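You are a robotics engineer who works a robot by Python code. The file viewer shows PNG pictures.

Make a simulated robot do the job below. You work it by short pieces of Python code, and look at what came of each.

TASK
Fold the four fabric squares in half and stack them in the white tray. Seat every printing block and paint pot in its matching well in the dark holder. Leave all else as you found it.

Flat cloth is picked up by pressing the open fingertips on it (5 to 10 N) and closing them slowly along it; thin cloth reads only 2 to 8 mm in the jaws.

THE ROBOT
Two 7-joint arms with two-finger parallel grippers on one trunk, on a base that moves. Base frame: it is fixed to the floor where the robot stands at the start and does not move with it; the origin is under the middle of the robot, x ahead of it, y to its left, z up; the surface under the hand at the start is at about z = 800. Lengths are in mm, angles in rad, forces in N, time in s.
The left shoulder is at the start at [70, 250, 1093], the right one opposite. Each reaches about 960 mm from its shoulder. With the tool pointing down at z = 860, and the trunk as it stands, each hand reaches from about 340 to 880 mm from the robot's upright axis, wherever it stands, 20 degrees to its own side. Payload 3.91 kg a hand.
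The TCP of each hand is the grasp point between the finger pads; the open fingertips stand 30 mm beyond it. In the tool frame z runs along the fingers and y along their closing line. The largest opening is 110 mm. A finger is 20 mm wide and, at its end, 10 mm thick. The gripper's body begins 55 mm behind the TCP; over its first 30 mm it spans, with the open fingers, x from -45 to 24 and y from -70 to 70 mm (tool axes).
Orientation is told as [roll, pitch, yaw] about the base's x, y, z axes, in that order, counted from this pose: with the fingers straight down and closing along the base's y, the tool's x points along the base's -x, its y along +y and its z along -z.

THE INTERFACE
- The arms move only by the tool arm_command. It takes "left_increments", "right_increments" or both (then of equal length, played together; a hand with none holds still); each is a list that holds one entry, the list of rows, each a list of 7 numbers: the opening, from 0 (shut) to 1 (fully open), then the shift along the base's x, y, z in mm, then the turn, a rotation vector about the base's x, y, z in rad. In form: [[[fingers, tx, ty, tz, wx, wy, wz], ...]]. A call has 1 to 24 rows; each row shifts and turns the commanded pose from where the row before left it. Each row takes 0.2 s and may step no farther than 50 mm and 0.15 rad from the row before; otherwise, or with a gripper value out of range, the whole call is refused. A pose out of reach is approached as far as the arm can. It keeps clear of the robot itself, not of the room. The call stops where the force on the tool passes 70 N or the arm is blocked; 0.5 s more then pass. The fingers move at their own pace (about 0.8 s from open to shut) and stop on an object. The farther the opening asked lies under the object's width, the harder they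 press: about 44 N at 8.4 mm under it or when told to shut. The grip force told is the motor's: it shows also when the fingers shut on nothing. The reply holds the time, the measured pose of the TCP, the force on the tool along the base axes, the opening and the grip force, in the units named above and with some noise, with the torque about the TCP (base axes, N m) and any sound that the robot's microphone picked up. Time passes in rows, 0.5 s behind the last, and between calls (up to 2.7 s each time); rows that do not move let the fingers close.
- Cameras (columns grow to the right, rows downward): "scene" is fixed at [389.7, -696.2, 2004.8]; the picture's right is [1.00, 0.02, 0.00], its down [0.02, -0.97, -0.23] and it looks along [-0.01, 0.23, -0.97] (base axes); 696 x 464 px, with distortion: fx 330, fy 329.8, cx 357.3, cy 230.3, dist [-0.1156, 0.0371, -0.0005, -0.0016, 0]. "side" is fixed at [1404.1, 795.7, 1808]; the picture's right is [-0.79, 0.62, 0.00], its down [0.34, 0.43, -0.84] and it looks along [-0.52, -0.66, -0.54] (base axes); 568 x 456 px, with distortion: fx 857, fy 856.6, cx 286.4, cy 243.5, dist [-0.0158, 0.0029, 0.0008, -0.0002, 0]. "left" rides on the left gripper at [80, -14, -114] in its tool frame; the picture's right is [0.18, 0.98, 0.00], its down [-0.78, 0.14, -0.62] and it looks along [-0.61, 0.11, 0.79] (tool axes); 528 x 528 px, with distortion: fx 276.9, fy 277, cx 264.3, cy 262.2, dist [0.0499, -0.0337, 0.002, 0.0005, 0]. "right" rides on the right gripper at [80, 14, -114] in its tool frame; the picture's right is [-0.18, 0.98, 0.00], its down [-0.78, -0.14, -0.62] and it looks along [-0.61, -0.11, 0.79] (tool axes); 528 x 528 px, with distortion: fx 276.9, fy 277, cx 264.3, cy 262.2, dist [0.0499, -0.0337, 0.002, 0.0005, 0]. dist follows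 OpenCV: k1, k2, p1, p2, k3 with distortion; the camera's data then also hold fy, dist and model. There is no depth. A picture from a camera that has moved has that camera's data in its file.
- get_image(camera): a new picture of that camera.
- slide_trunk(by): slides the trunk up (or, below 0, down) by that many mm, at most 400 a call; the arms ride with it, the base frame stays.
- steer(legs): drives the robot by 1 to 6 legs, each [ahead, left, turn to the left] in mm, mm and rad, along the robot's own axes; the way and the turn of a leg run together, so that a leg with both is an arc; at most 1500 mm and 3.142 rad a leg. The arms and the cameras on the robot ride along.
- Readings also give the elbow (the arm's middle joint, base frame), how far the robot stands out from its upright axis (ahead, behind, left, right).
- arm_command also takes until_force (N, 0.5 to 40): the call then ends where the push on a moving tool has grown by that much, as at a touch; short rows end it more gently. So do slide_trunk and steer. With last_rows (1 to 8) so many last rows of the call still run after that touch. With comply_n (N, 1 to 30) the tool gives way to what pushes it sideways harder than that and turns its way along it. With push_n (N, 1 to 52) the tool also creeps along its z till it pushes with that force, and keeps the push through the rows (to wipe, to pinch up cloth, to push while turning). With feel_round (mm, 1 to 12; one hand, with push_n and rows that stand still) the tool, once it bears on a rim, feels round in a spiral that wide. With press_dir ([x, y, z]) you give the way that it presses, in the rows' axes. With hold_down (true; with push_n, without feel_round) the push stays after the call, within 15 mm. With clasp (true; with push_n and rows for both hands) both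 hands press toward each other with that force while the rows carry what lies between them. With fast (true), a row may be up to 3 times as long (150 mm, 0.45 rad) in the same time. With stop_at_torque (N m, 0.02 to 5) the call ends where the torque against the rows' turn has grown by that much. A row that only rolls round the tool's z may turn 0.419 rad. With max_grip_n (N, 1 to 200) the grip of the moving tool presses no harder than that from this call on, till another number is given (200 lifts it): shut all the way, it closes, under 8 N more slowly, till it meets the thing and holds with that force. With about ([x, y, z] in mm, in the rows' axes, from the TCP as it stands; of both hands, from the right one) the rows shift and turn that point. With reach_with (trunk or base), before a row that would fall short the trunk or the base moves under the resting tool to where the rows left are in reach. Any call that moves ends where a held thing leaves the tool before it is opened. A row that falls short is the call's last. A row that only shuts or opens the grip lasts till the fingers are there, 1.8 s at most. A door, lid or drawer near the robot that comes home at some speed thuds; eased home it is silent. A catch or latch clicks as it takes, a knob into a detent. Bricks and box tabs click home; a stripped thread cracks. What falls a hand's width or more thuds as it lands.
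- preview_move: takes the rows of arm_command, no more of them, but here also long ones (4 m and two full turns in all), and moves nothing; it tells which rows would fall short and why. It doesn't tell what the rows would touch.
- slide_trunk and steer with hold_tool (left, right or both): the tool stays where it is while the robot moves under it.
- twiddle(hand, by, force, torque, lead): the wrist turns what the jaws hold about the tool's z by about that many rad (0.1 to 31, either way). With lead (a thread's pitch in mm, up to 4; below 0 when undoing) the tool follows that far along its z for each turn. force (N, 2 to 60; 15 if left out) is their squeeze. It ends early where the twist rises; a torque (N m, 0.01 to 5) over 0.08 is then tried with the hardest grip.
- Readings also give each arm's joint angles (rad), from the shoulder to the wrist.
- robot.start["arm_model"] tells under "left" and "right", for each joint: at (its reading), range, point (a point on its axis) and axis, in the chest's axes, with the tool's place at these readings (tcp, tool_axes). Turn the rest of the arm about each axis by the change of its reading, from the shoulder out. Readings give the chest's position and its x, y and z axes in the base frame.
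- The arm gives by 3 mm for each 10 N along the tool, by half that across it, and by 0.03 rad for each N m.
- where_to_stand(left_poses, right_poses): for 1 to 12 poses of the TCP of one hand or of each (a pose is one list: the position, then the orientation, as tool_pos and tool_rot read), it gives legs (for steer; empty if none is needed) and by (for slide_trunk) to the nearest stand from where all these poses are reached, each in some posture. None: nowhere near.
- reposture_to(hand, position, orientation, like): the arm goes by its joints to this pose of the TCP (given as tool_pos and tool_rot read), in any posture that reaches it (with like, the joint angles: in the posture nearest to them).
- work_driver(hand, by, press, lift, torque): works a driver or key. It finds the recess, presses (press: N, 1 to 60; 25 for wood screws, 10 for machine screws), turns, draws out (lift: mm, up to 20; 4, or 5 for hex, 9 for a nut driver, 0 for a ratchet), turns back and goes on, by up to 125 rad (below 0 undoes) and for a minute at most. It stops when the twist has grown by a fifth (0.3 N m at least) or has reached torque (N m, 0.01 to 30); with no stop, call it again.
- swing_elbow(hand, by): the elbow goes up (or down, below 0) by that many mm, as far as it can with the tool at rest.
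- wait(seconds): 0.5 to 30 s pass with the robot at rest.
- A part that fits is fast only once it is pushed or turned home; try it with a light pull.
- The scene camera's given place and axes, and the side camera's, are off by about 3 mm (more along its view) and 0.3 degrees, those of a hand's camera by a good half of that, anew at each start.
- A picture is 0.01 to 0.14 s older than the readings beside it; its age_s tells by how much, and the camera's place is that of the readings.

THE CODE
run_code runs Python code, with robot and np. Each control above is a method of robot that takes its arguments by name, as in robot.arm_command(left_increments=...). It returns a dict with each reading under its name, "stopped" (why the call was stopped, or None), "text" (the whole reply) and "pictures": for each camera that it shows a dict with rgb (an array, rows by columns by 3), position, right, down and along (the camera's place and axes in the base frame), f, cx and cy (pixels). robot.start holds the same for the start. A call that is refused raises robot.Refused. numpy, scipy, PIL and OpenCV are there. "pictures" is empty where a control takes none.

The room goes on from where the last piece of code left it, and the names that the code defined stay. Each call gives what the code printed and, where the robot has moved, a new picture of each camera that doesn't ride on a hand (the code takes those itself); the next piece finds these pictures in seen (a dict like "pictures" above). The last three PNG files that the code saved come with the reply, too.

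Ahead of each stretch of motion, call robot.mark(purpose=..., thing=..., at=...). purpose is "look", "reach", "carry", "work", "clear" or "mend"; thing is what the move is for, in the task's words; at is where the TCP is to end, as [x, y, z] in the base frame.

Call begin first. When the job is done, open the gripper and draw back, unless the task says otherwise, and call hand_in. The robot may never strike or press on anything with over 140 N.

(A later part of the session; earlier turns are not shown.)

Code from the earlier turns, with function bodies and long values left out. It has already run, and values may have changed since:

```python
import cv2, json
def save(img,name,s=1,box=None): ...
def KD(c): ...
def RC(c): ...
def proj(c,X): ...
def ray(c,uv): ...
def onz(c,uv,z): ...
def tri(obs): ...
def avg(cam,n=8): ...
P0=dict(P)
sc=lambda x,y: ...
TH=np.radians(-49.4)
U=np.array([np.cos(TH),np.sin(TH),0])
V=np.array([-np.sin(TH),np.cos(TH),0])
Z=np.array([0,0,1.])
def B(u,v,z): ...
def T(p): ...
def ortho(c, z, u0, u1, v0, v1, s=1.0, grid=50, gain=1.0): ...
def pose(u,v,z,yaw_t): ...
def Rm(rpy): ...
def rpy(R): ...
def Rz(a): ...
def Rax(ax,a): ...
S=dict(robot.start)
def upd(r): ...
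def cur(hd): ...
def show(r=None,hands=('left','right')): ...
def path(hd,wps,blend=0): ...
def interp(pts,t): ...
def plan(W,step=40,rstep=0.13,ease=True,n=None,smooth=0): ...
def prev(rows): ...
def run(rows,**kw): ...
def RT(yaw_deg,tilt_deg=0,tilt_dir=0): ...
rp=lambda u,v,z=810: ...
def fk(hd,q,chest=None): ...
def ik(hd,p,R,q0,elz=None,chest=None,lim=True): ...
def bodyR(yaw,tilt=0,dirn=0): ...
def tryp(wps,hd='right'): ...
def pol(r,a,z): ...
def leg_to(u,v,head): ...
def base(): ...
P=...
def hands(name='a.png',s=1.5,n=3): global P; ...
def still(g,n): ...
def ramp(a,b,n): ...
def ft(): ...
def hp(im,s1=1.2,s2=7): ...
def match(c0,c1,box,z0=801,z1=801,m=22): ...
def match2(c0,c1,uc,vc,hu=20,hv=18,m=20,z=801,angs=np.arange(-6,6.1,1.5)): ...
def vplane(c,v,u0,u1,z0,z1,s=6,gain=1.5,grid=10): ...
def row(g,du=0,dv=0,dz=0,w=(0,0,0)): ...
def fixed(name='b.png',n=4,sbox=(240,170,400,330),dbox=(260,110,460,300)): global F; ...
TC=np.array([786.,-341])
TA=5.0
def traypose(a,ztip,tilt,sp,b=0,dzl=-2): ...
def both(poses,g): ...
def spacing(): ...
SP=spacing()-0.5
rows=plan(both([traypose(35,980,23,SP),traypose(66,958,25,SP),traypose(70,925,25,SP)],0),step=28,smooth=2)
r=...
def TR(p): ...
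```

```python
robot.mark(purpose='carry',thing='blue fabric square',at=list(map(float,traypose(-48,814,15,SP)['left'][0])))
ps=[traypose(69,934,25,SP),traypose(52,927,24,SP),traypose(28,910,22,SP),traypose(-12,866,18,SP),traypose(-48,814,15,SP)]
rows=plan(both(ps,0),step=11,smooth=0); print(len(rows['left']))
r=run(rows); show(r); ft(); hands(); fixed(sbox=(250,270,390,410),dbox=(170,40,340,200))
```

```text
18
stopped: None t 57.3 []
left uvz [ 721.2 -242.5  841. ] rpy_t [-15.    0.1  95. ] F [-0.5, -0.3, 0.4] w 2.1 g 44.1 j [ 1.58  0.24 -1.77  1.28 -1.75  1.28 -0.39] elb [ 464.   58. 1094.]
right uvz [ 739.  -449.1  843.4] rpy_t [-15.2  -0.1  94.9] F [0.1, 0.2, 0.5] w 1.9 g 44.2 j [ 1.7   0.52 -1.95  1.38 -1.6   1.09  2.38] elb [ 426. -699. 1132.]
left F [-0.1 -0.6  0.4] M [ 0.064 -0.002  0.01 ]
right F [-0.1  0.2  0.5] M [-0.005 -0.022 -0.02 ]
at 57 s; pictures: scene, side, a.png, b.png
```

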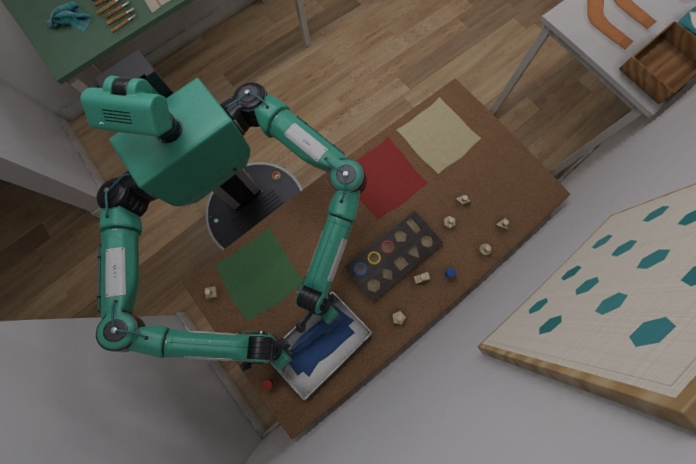

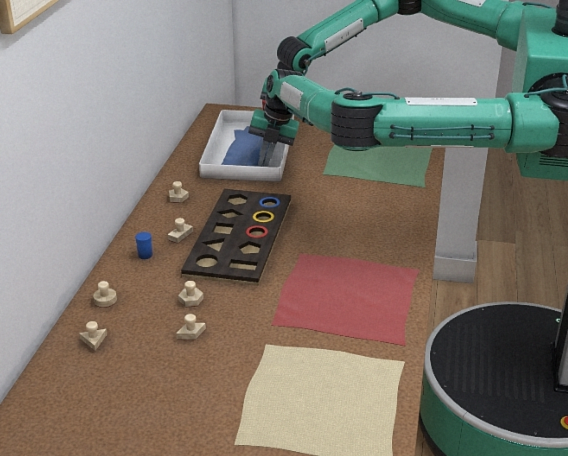

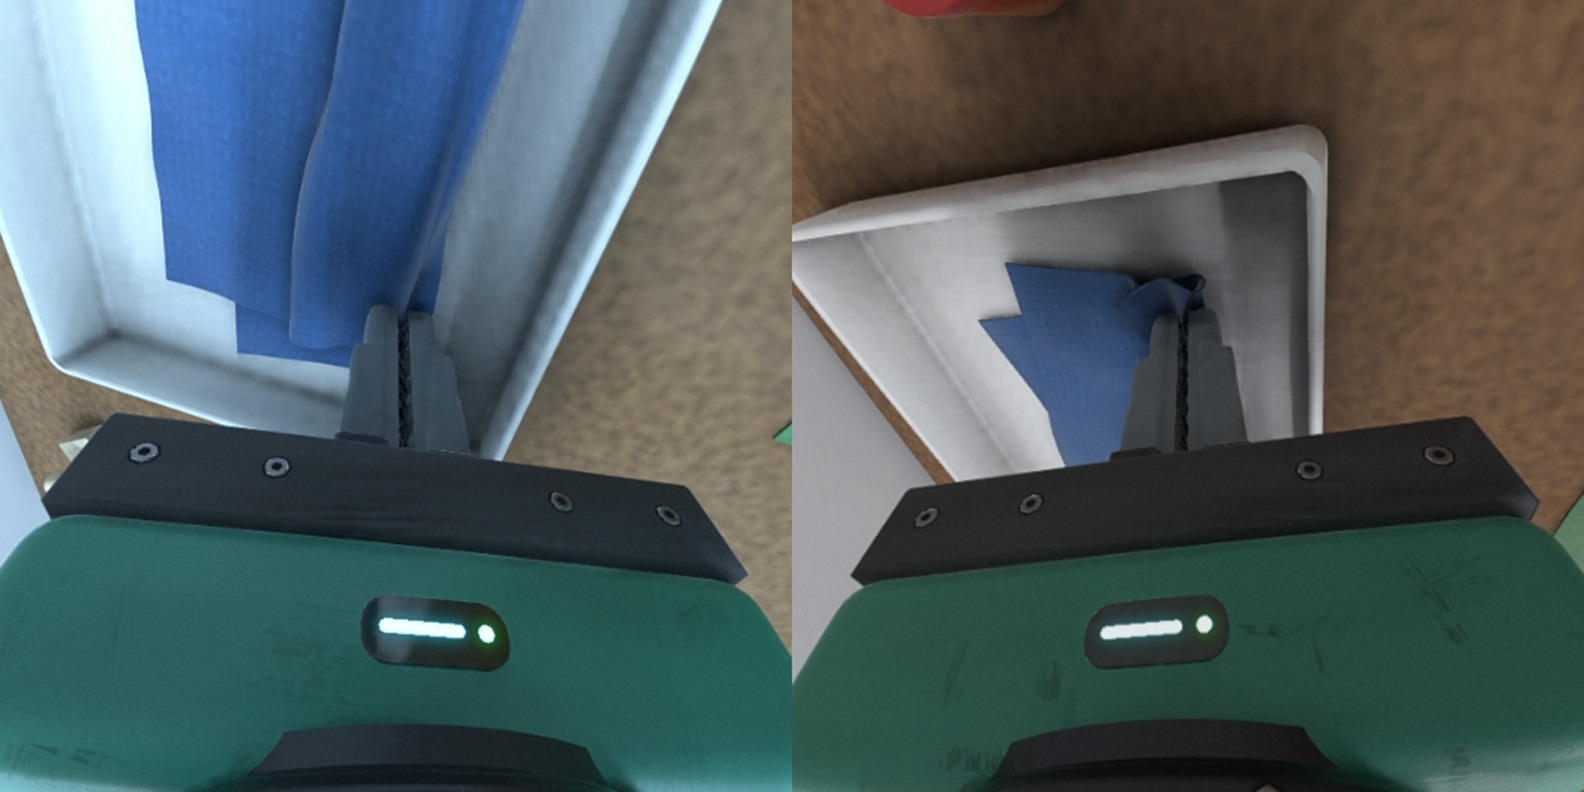

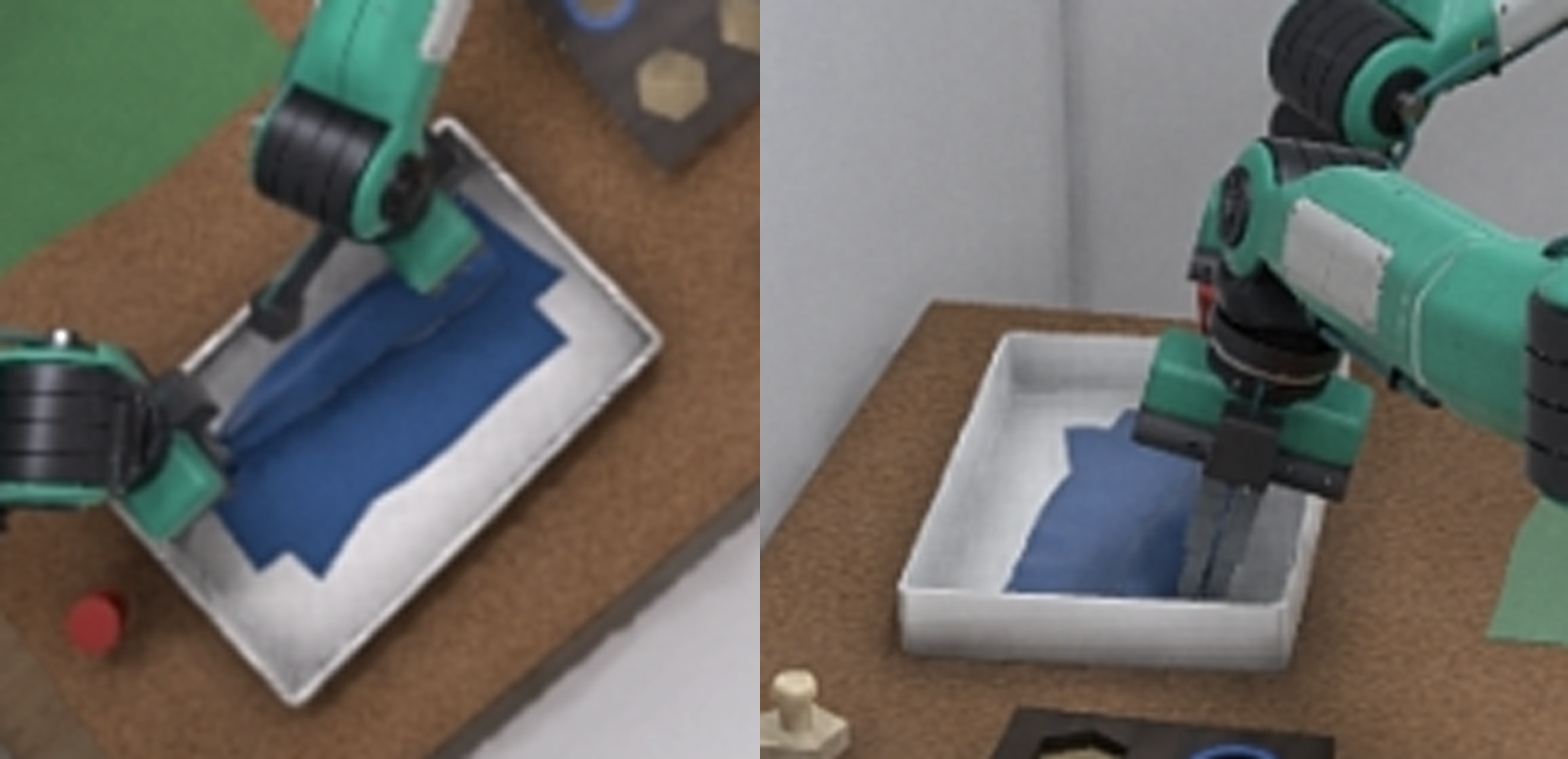

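```python
def trayview(c,z=805,s=3,gain=1.5,a0=-120,a1=120,b0=-180,b1=180):
    ca,sa=np.cos(np.radians(TA)),np.sin(np.radians(TA))
    aa,bb=np.meshgrid(a1-np.arange(int((a1-a0)*s))/s,b1-np.arange(int((b1-b0)*s))/s,indexing='ij')
    X=(TC[0]+aa*ca-bb*sa)[...,None]*U+(TC[1]+aa*sa+bb*ca)[...,None]*V+z*Z
    m=proj(c,X).astype(np.float32); im=np.clip(cv2.remap(c['rgb'],m[...,0],m[...,1],cv2.INTER_CUBIC)*float(gain),0,255).astype(np.uint8); ov=im.copy()
    for a in range(-100,101,25):
        y=int((a1-a)*s); cv2.line(ov,(0,y),(im.shape[1],y),(255,0,0),1); cv2.putText(im,str(a),(2,y-2),0,0.45,(255,255,0),1); cv2.putText(ov,str(a),(2,y-2),0,0.45,(255,255,0),1)
    for b in range(-150,151,25):
        x=int((b1-b)*s); cv2.line(ov,(x,0),(x,im.shape[0]),(255,0,0),1); cv2.putText(im,str(b),(x+2,12),0,0.45,(255,255,0),1); cv2.putText(ov,str(b),(x+2,12),0,0.45,(255,255,0),1)
    return cv2.addWeighted(im,0.8,ov,0.2,0)
save(trayview(avg('scene',8)),'a.png')
save(np.hstack([trayview(P['left'],gain=1,b0=0,s=4),trayview(P['right'],b1=0,s=4)]),'b.png')
```

```text
at 57 s; pictures: a.png, b.png
```

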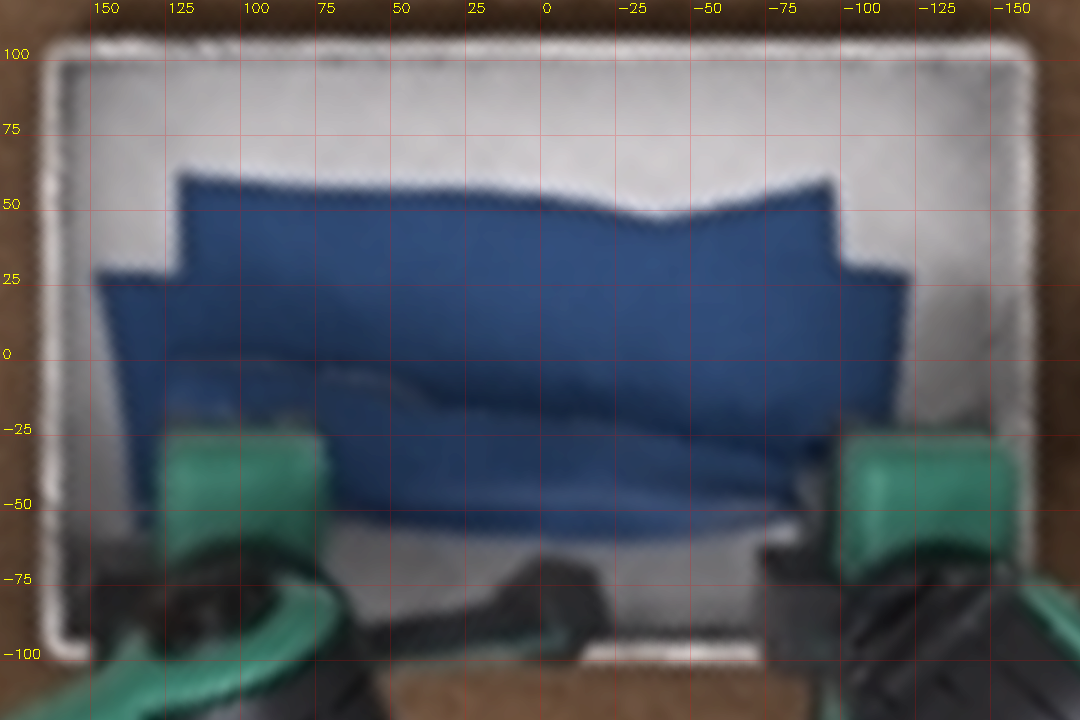

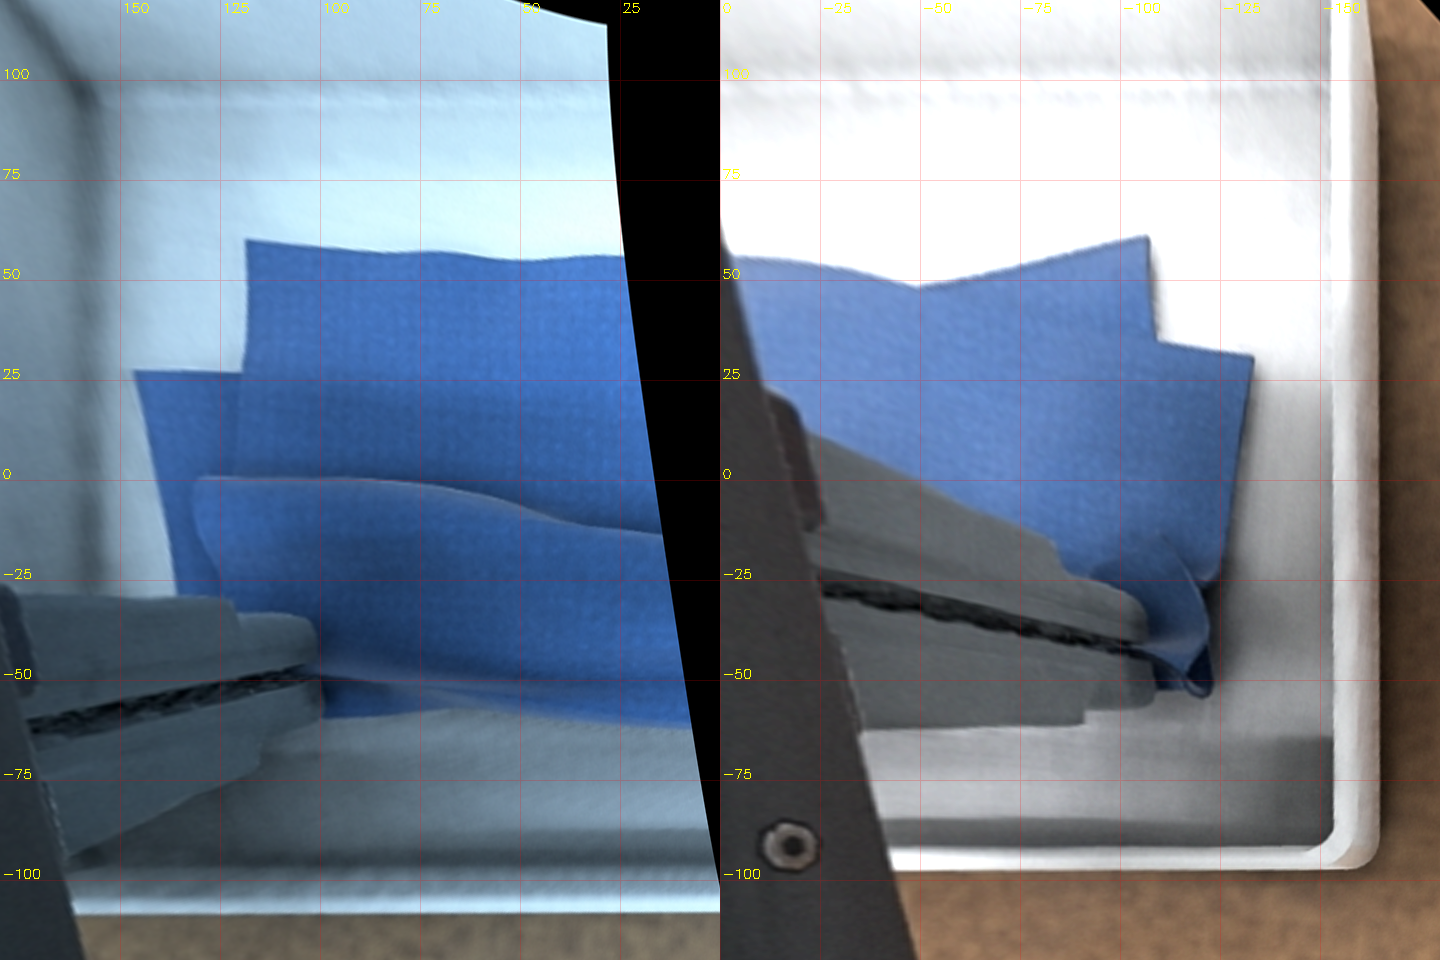

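```python
robot.mark(purpose='clear',thing='blue fabric square',at=list(map(float,traypose(-10,900,8,SP)['left'][0])))
r=run({'left':still(0.16,2),'right':still(0.16,2)})
rows=plan(both([traypose(-54,840,13,SP),traypose(-40,880,8,SP),traypose(-20,900,5,SP)],[0.18,0.32,0.32]),step=22,smooth=1)
r=run(rows); show(r); hands(n=5)
save(trayview(avg('scene',8)),'c.png')
save(np.hstack([trayview(P['left'],gain=1,b0=0,s=4),trayview(P['right'],b1=0,s=4,gain=1.2)]),'b.png')
```

```text
stopped: None t 59.9 []
left uvz [ 754.7 -240.5  927.6] rpy_t [-5.2  0.1 95. ] F [-0.6, 0.0, 0.1] w 35.2 g 0.0 j [ 1.67  0.14 -1.68  0.98 -1.51  1.48 -0.65] elb [ 469.   20. 1128.]
right uvz [ 772.6 -445.6  929.9] rpy_t [-5.2 -0.2 95.3] F [0.0, 0.2, 0.0] w 35.0 g 0.1 j [ 1.77  0.39 -1.88  1.07 -1.35  1.38  2.13] elb [ 442. -652. 1160.]
at 60 s; pictures: scene, side, a.png, c.png, b.png
```

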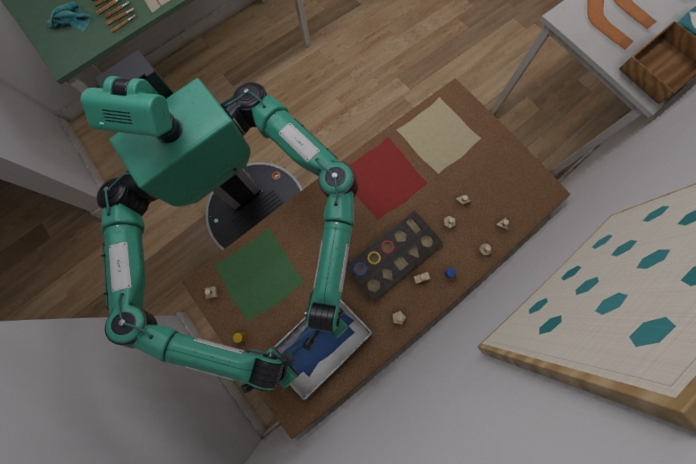

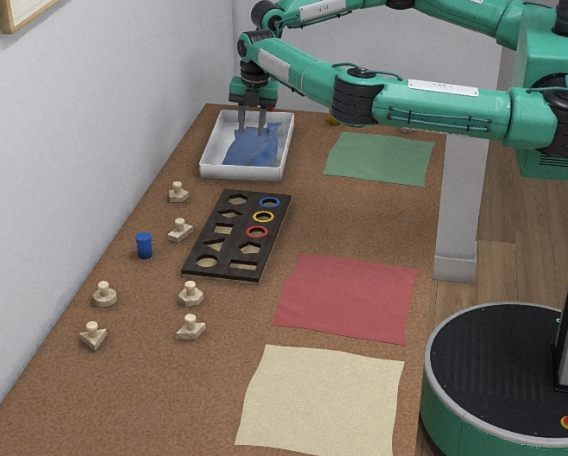

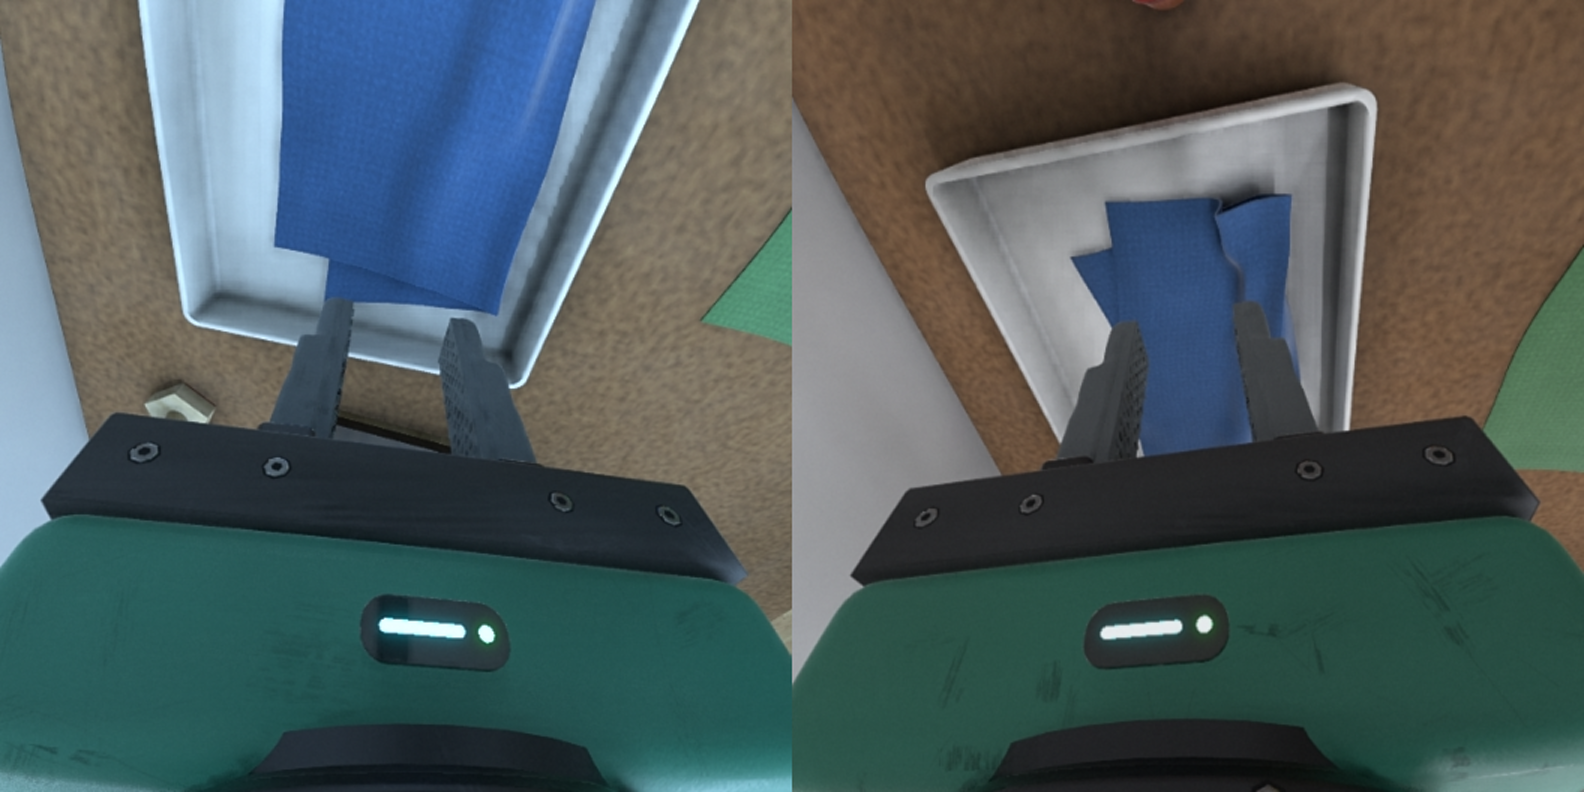

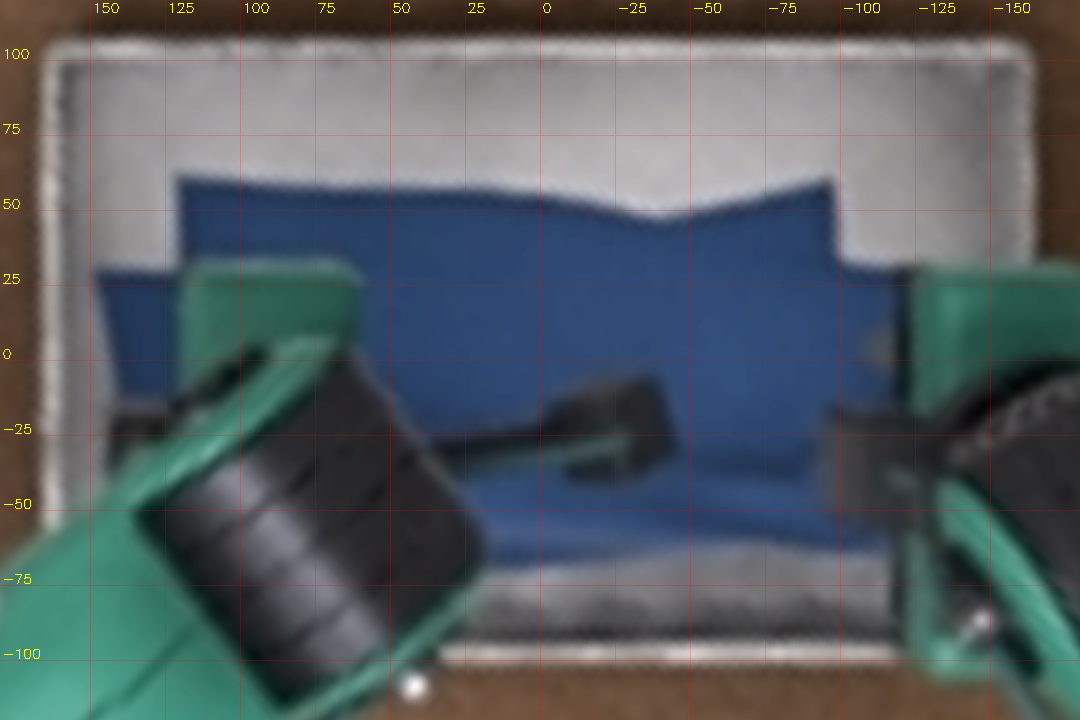

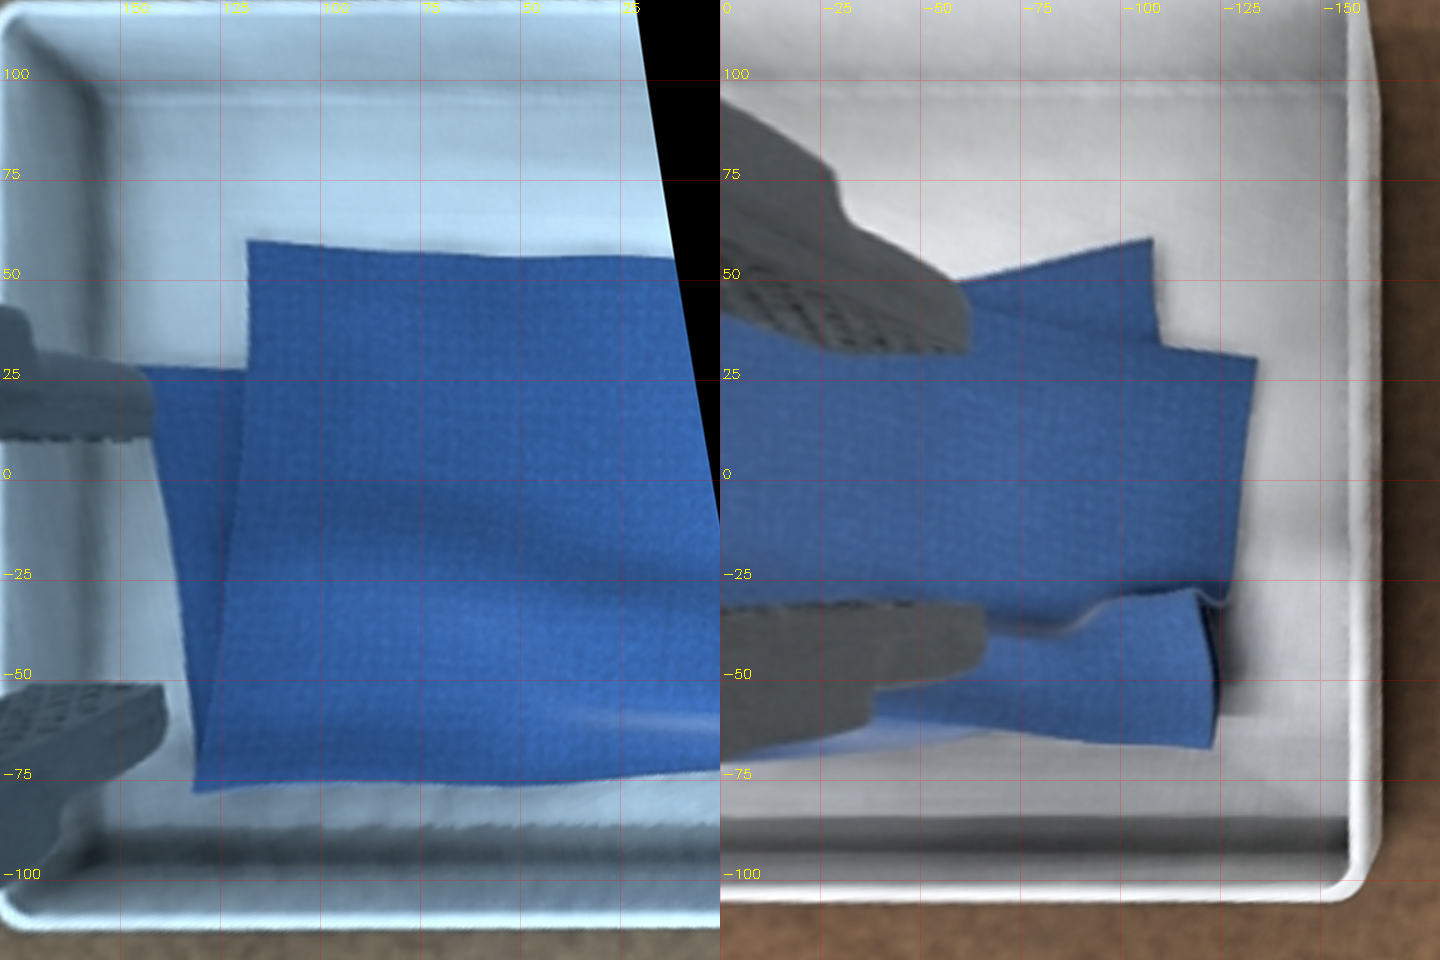

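```python
robot.mark(purpose='mend',thing='blue fabric square',at=list(map(float,traypose(37,805,0,SP)['left'][0])))
t0=S['time_s']
r=upd(robot.steer(legs=[leg_to(62,-266,TH)])); show(r); print(base(),r['time_s']-t0)
hands(n=5)
save(np.hstack([trayview(P['left'],gain=1,b0=0,s=4),trayview(P['right'],b1=0,s=4,gain=1.2)]),'b.png')
```

```text
stopped: None t 61.5 []
left uvz [ 814.2 -241.7  928.5] rpy_t [-5.3  0.1 94.9] F [-0.3, 0.2, 0.5] w 35.2 g 0.0 j [ 1.67  0.14 -1.68  0.99 -1.51  1.48 -0.64] elb [ 529.   19. 1129.]
right uvz [ 831.5 -447.3  930.5] rpy_t [-4.9 -0.3 95.1] F [-0.2, 0.2, 0.0] w 35.0 g 0.0 j [ 1.77  0.39 -1.88  1.07 -1.34  1.38  2.13] elb [ 502. -653. 1160.]
(array([  62.7, -265.4]), 0.18) 1.6000000000000014
at 62 s; pictures: scene, side, a.png, b.png
```

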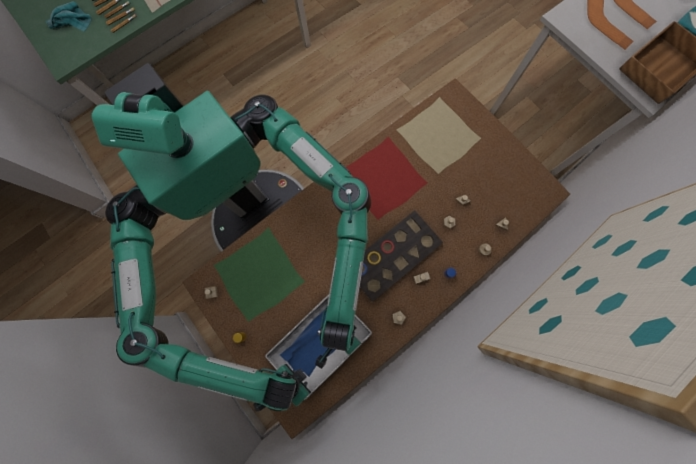

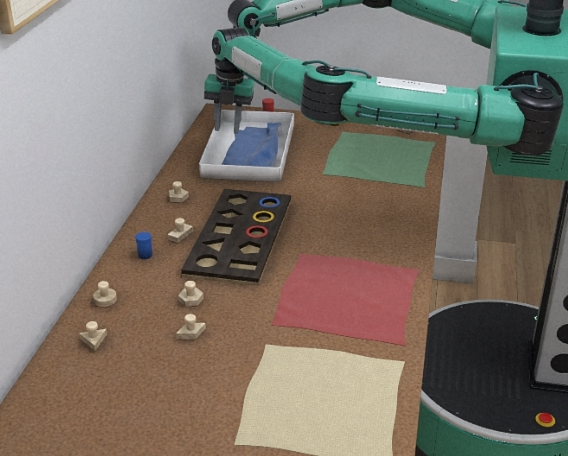

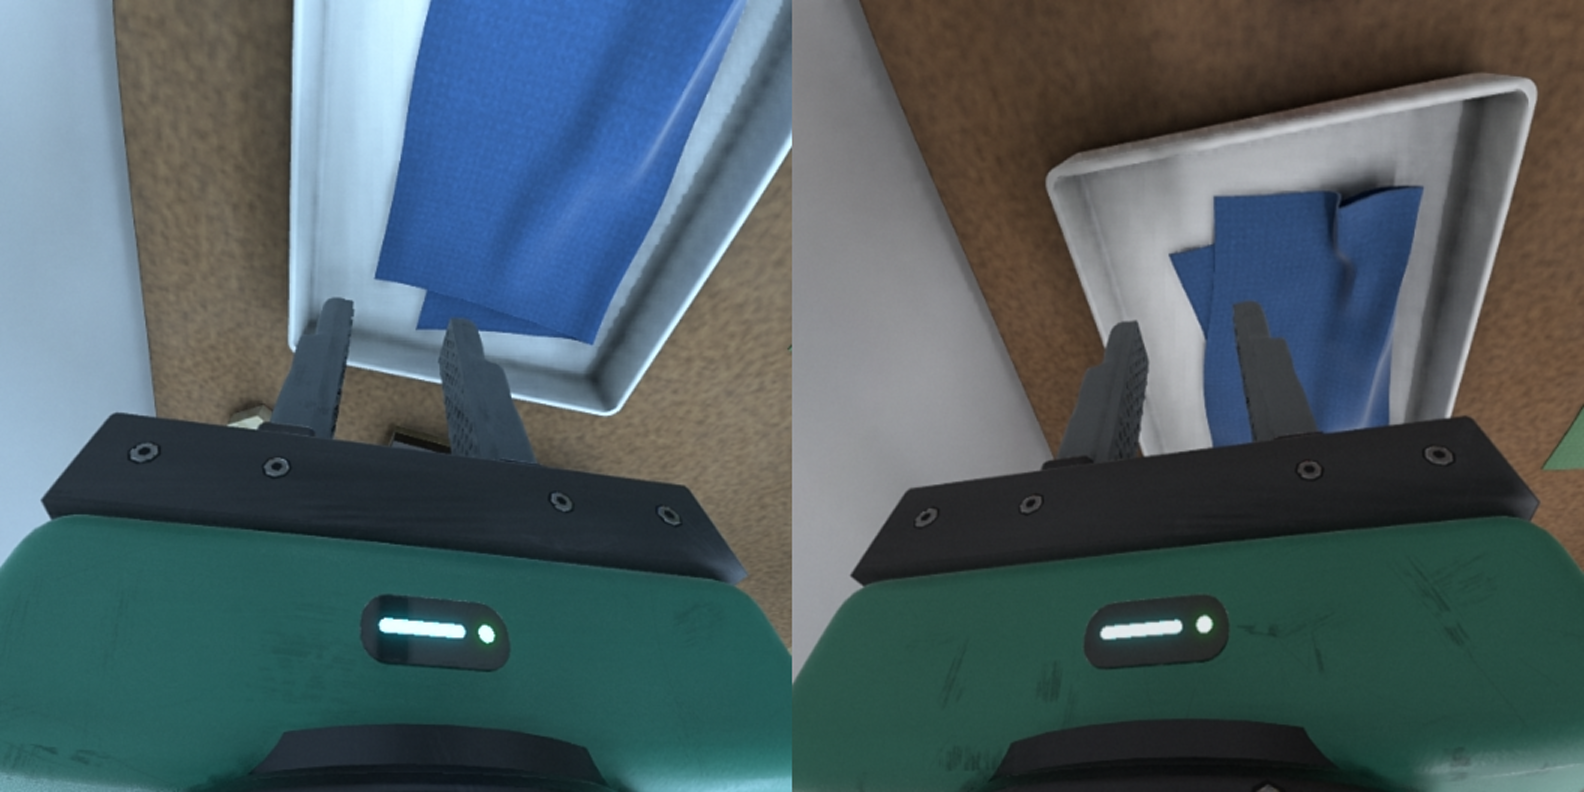

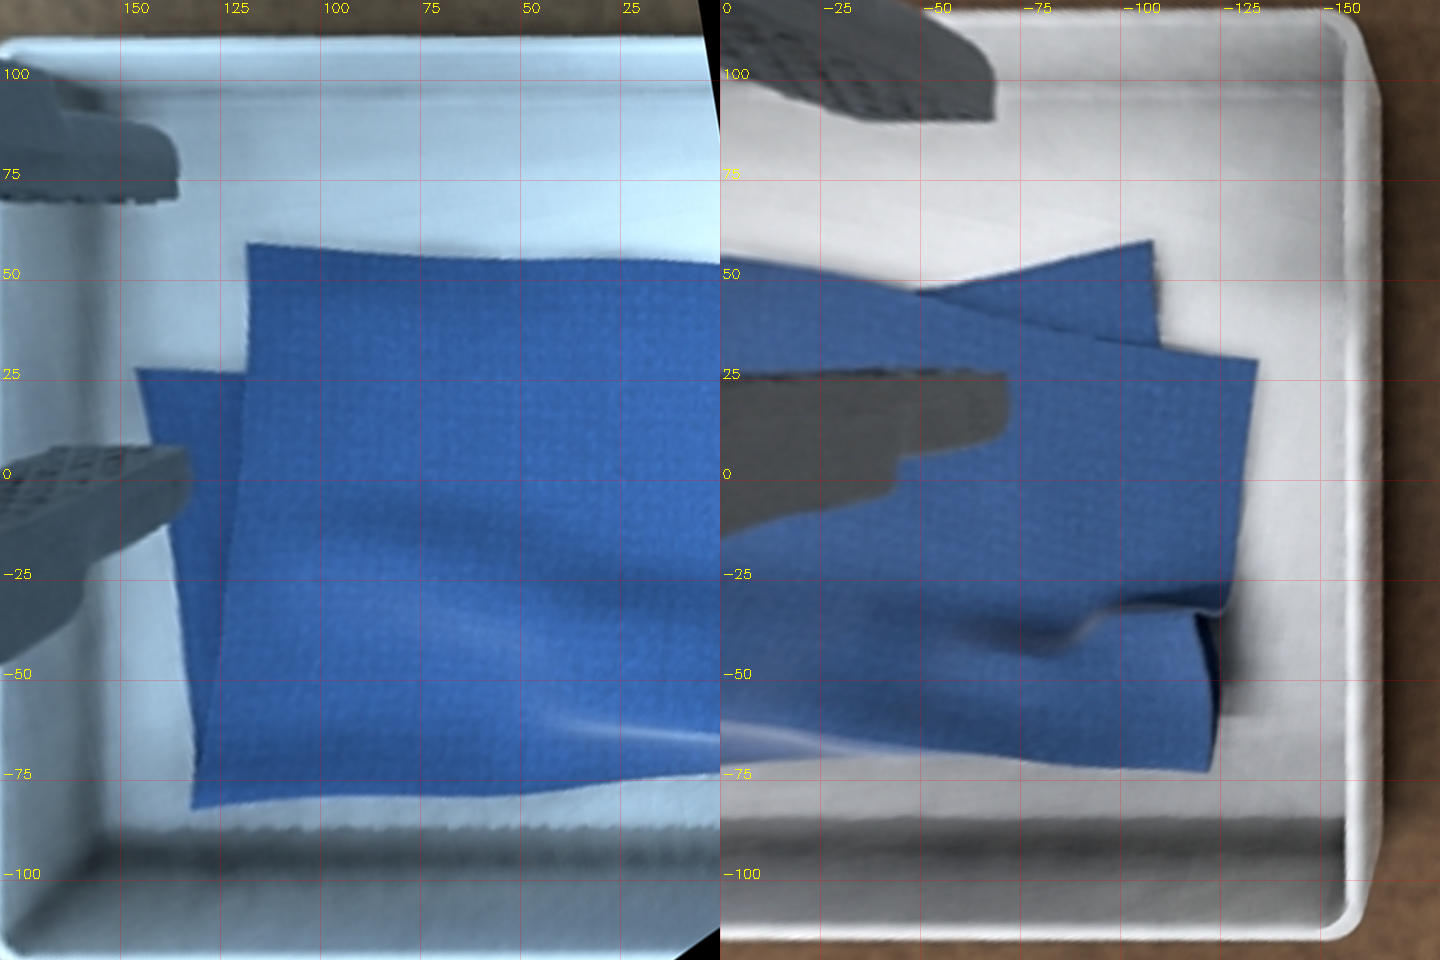

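```python
def TB(a,b,z):
    ca,sa=np.cos(np.radians(TA)),np.sin(np.radians(TA)); return B(TC[0]+a*ca-b*sa,TC[1]+a*sa+b*ca,z)
def trow(g,da=0,db=0,dz=0): return [float(g)]+list(map(float,TB(da,db,dz)-TB(0,0,0)))+[0.,0.,0.]
robot.mark(purpose='mend',thing='blue fabric square',at=list(map(float,TB(36,111,834))))
rows=plan({'left':[(TB(36,111,880),RT(90+TA-3),0.32),(TB(36,111,841),RT(90+TA-3),0.32)],'right':[(TB(8,-124,882),RT(90+TA-7),0.32),(TB(8,-124,843),RT(90+TA-7),0.32)]},step=22,smooth=1)
r=prev(rows)
if 'short' not in r['text']:
    r=run(rows); show(r)
    r=run({'left':still(.32,7),'right':still(.32,7)},push_n=7); show(r); ft()
    print(TR(cur('left')[0]),TR(cur('right')[0]))
    hands(n=5)
    save(np.hstack([trayview(P['left'],gain=1,b0=0,s=4),trayview(P['right'],b1=0,s=4,gain=1.2)]),'b.png')
```

```text
every row is in reach
stopped: None t 63.1 []
left uvz [ 812.9 -227.9  840.3] rpy_t [-0.1  0.  92.1] F [-0.3, -0.1, 0.3] w 35.2 g 0.0 j [ 1.54  0.14 -1.7   0.91 -1.51  1.44 -0.76] elb [ 531.   16. 1079.]
right uvz [ 805.  -464.1  842.2] rpy_t [-0.1 -0.1 88. ] F [-0.1, 0.2, -0.1] w 35.0 g 0.0 j [ 1.66  0.43 -1.92  1.13 -1.36  1.32  2.26] elb [ 501. -668. 1120.]
stopped: None t 64.9 []
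left uvz [ 812.1 -227.3  835.4] rpy_t [ 0.1  0.1 92.2] F [-0.3, -0.3, 6.6] w 35.2 g 0.0 j [ 1.54  0.13 -1.7   0.9  -1.51  1.44 -0.76] elb [ 531.   15. 1075.]
right uvz [ 804.8 -463.8  837.2] rpy_t [-0.1 -0.2 88. ] F [0.5, -0.7, 6.8] w 34.9 g 0.0 j [ 1.66  0.43 -1.92  1.12 -1.36  1.32  2.26] elb [ 503. -666. 1116.]
left F [ 0.  -0.4  6.6] M [0.002 0.156 0.   ]
right F [ 0.9 -0.1  6.8] M [ 0.048  0.117 -0.03 ]
[ 35.88452608 111.00262516 835.4       ] [   8.03725096 -123.97307416  837.2       ]
at 65 s; pictures: scene, side, a.png, b.png
```

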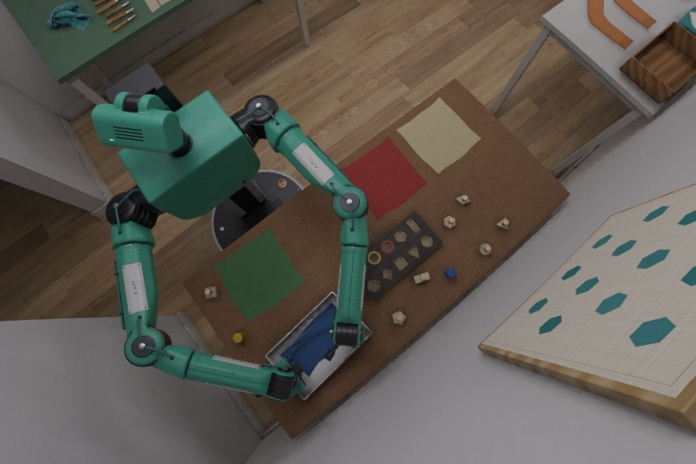

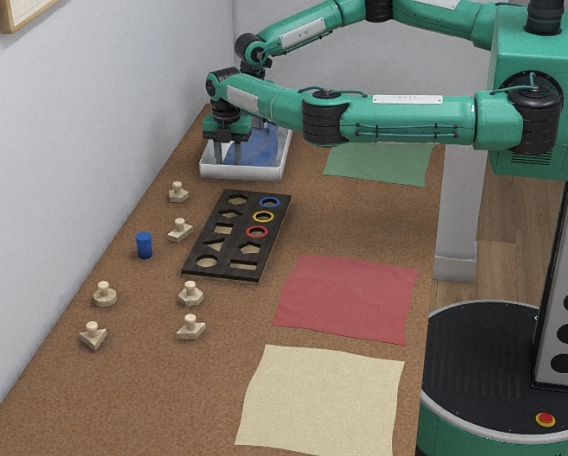

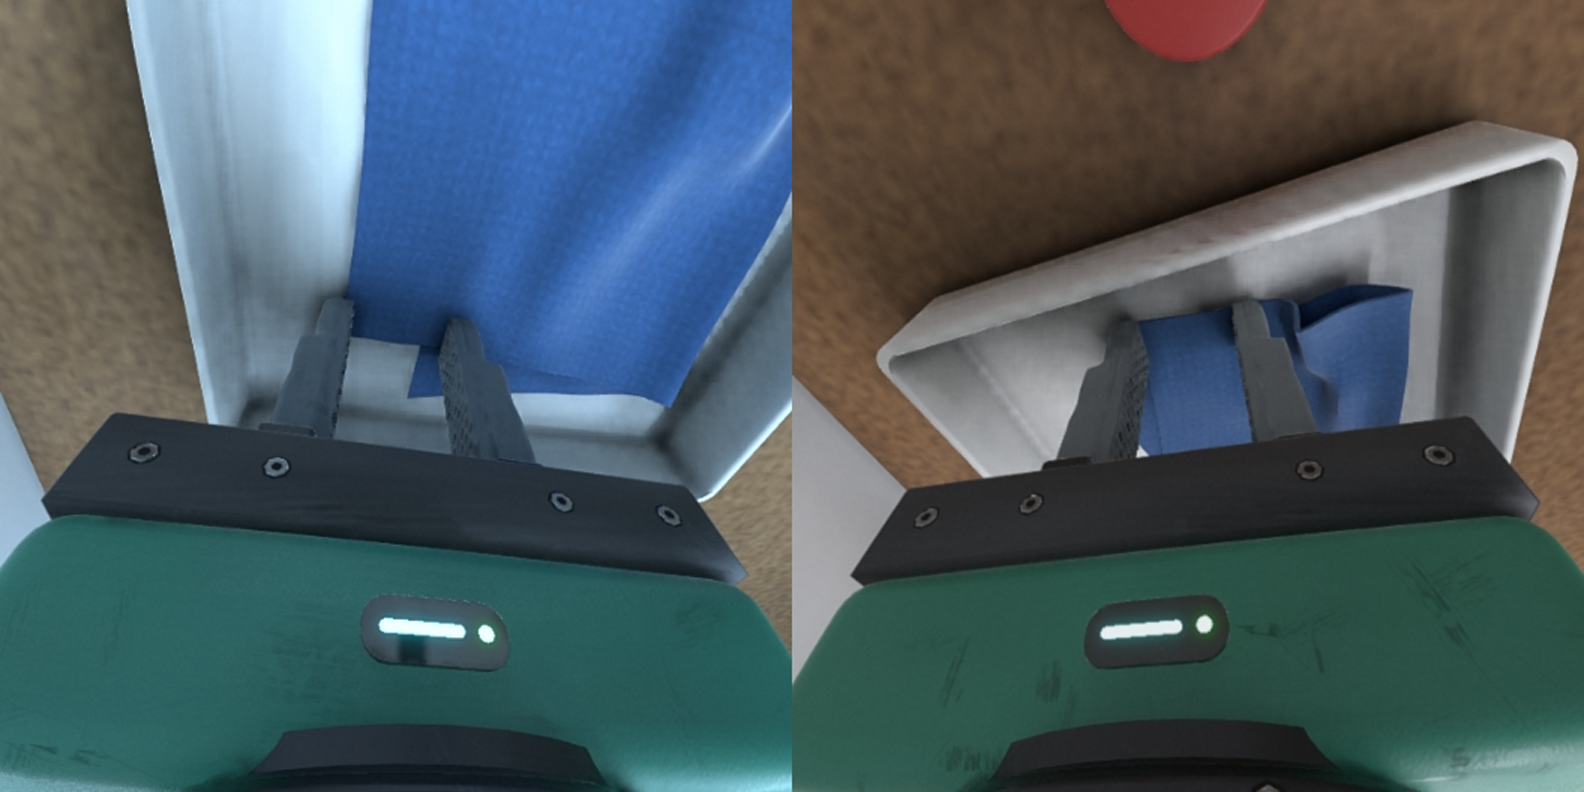

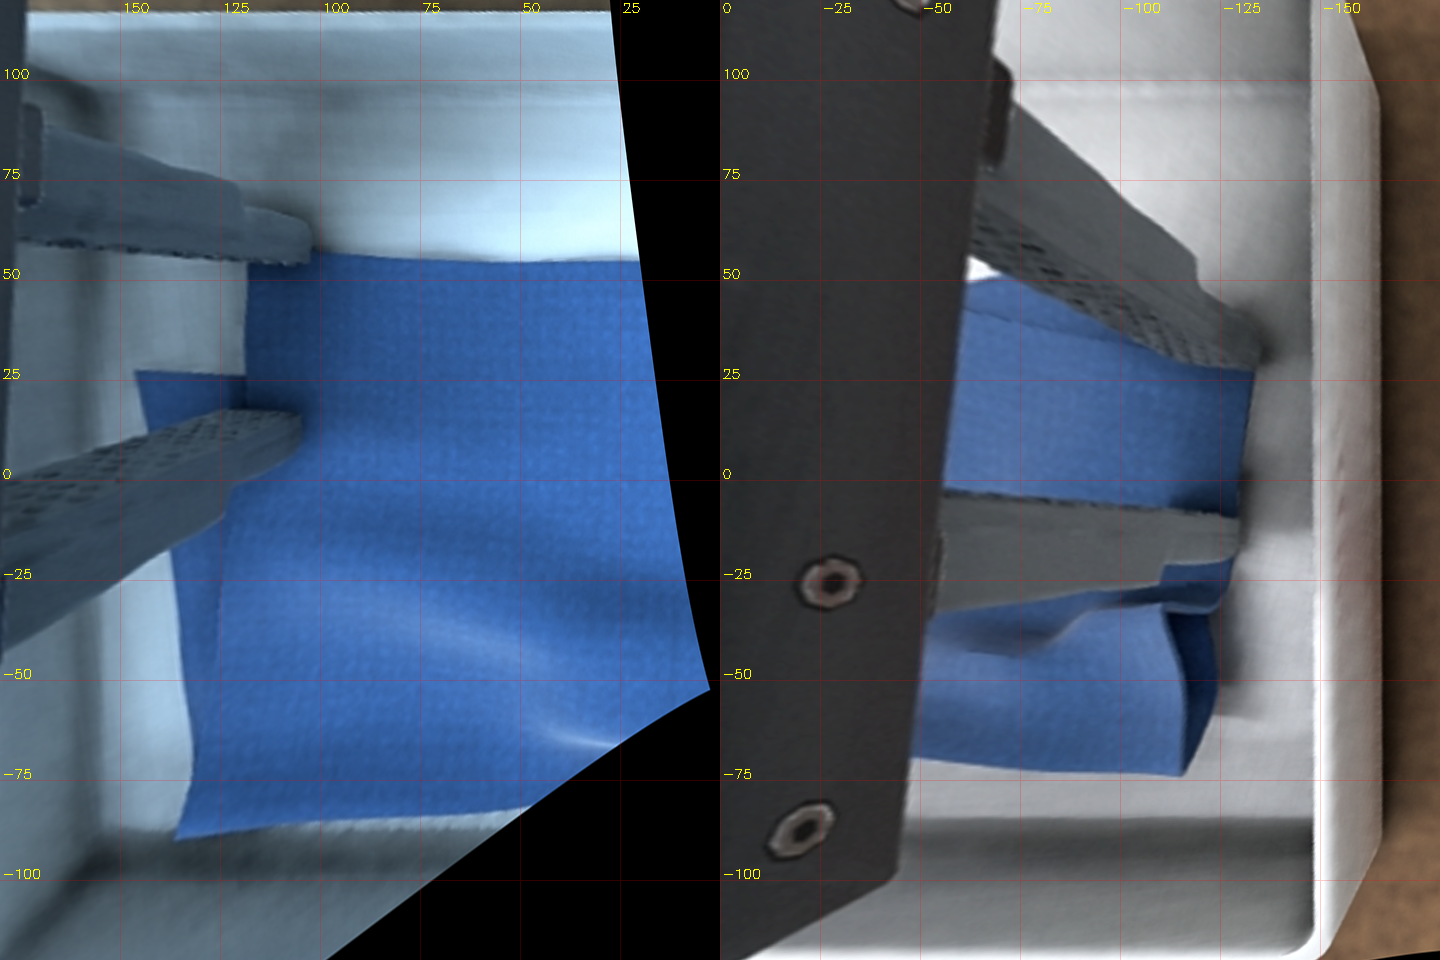

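```python
Bax=TB(0,1,0)-TB(0,0,0)
def lean(g,deg): return [float(g),0,0,0]+list(map(float,Bax*np.radians(deg)))
r=run({'left':[lean(.32,1.4)]+still(.32,3),'right':[lean(.32,0.7)]+still(.32,3)},push_n=7); ft()
```

```text
left F [-0.1 -0.1  5.7] M [ 0.022  0.087 -0.01 ]
right F [-1.  -0.5  8.6] M [0.048 0.117 0.01 ]
at 66 s; pictures: scene, side
```

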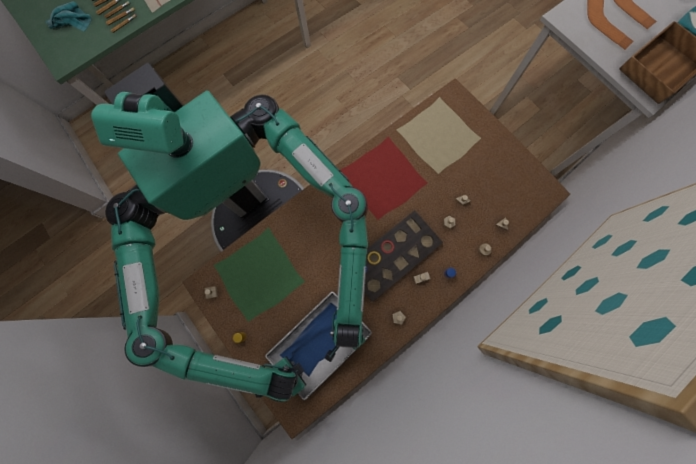

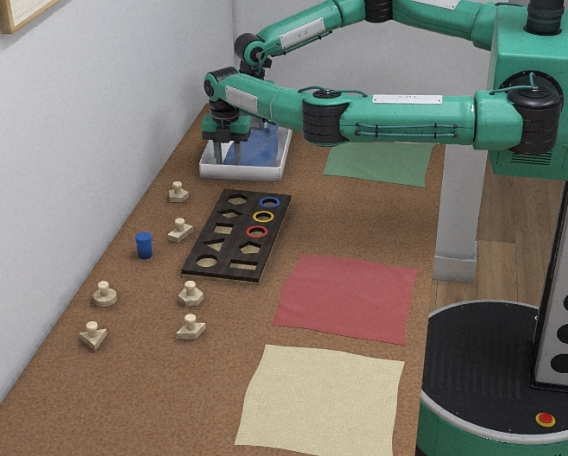

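```python
gs=[0.28,0.24,0.20,0.16,0.12]
cl=[trow(g,-2.2) for g in gs]+[trow(0,-5)]+still(0,2)
r=run({'left':cl,'right':cl},push_n=7); show(r); ft()
hands(n=5)
save(np.hstack([trayview(P['left'],807,gain=1,b0=0,s=4),trayview(P['right'],807,b1=0,s=4,gain=1.2)]),'b.png')
```

```text
stopped: None t 67.8 []
left uvz [ 796.6 -229.3  835.4] rpy_t [ 1.3  0.  92. ] F [0.4, -1.3, 6.1] w 2.1 g 43.7 j [ 1.54  0.16 -1.7   0.97 -1.51  1.45 -0.72] elb [ 531.   24. 1076.]
right uvz [ 789.8 -465.   836.9] rpy_t [ 0.6 -0.3 87.9] F [1.2, -0.3, 7.6] w 2.1 g 43.9 j [ 1.66  0.46 -1.92  1.18 -1.36  1.32  2.29] elb [ 497. -678. 1119.]
left F [ 1.2 -0.5  6.1] M [ 0.022 -0.005  0.   ]
right F [1.  0.7 7.6] M [ 0.055  0.018 -0.02 ]
at 68 s; pictures: scene, side, a.png, b.png
```

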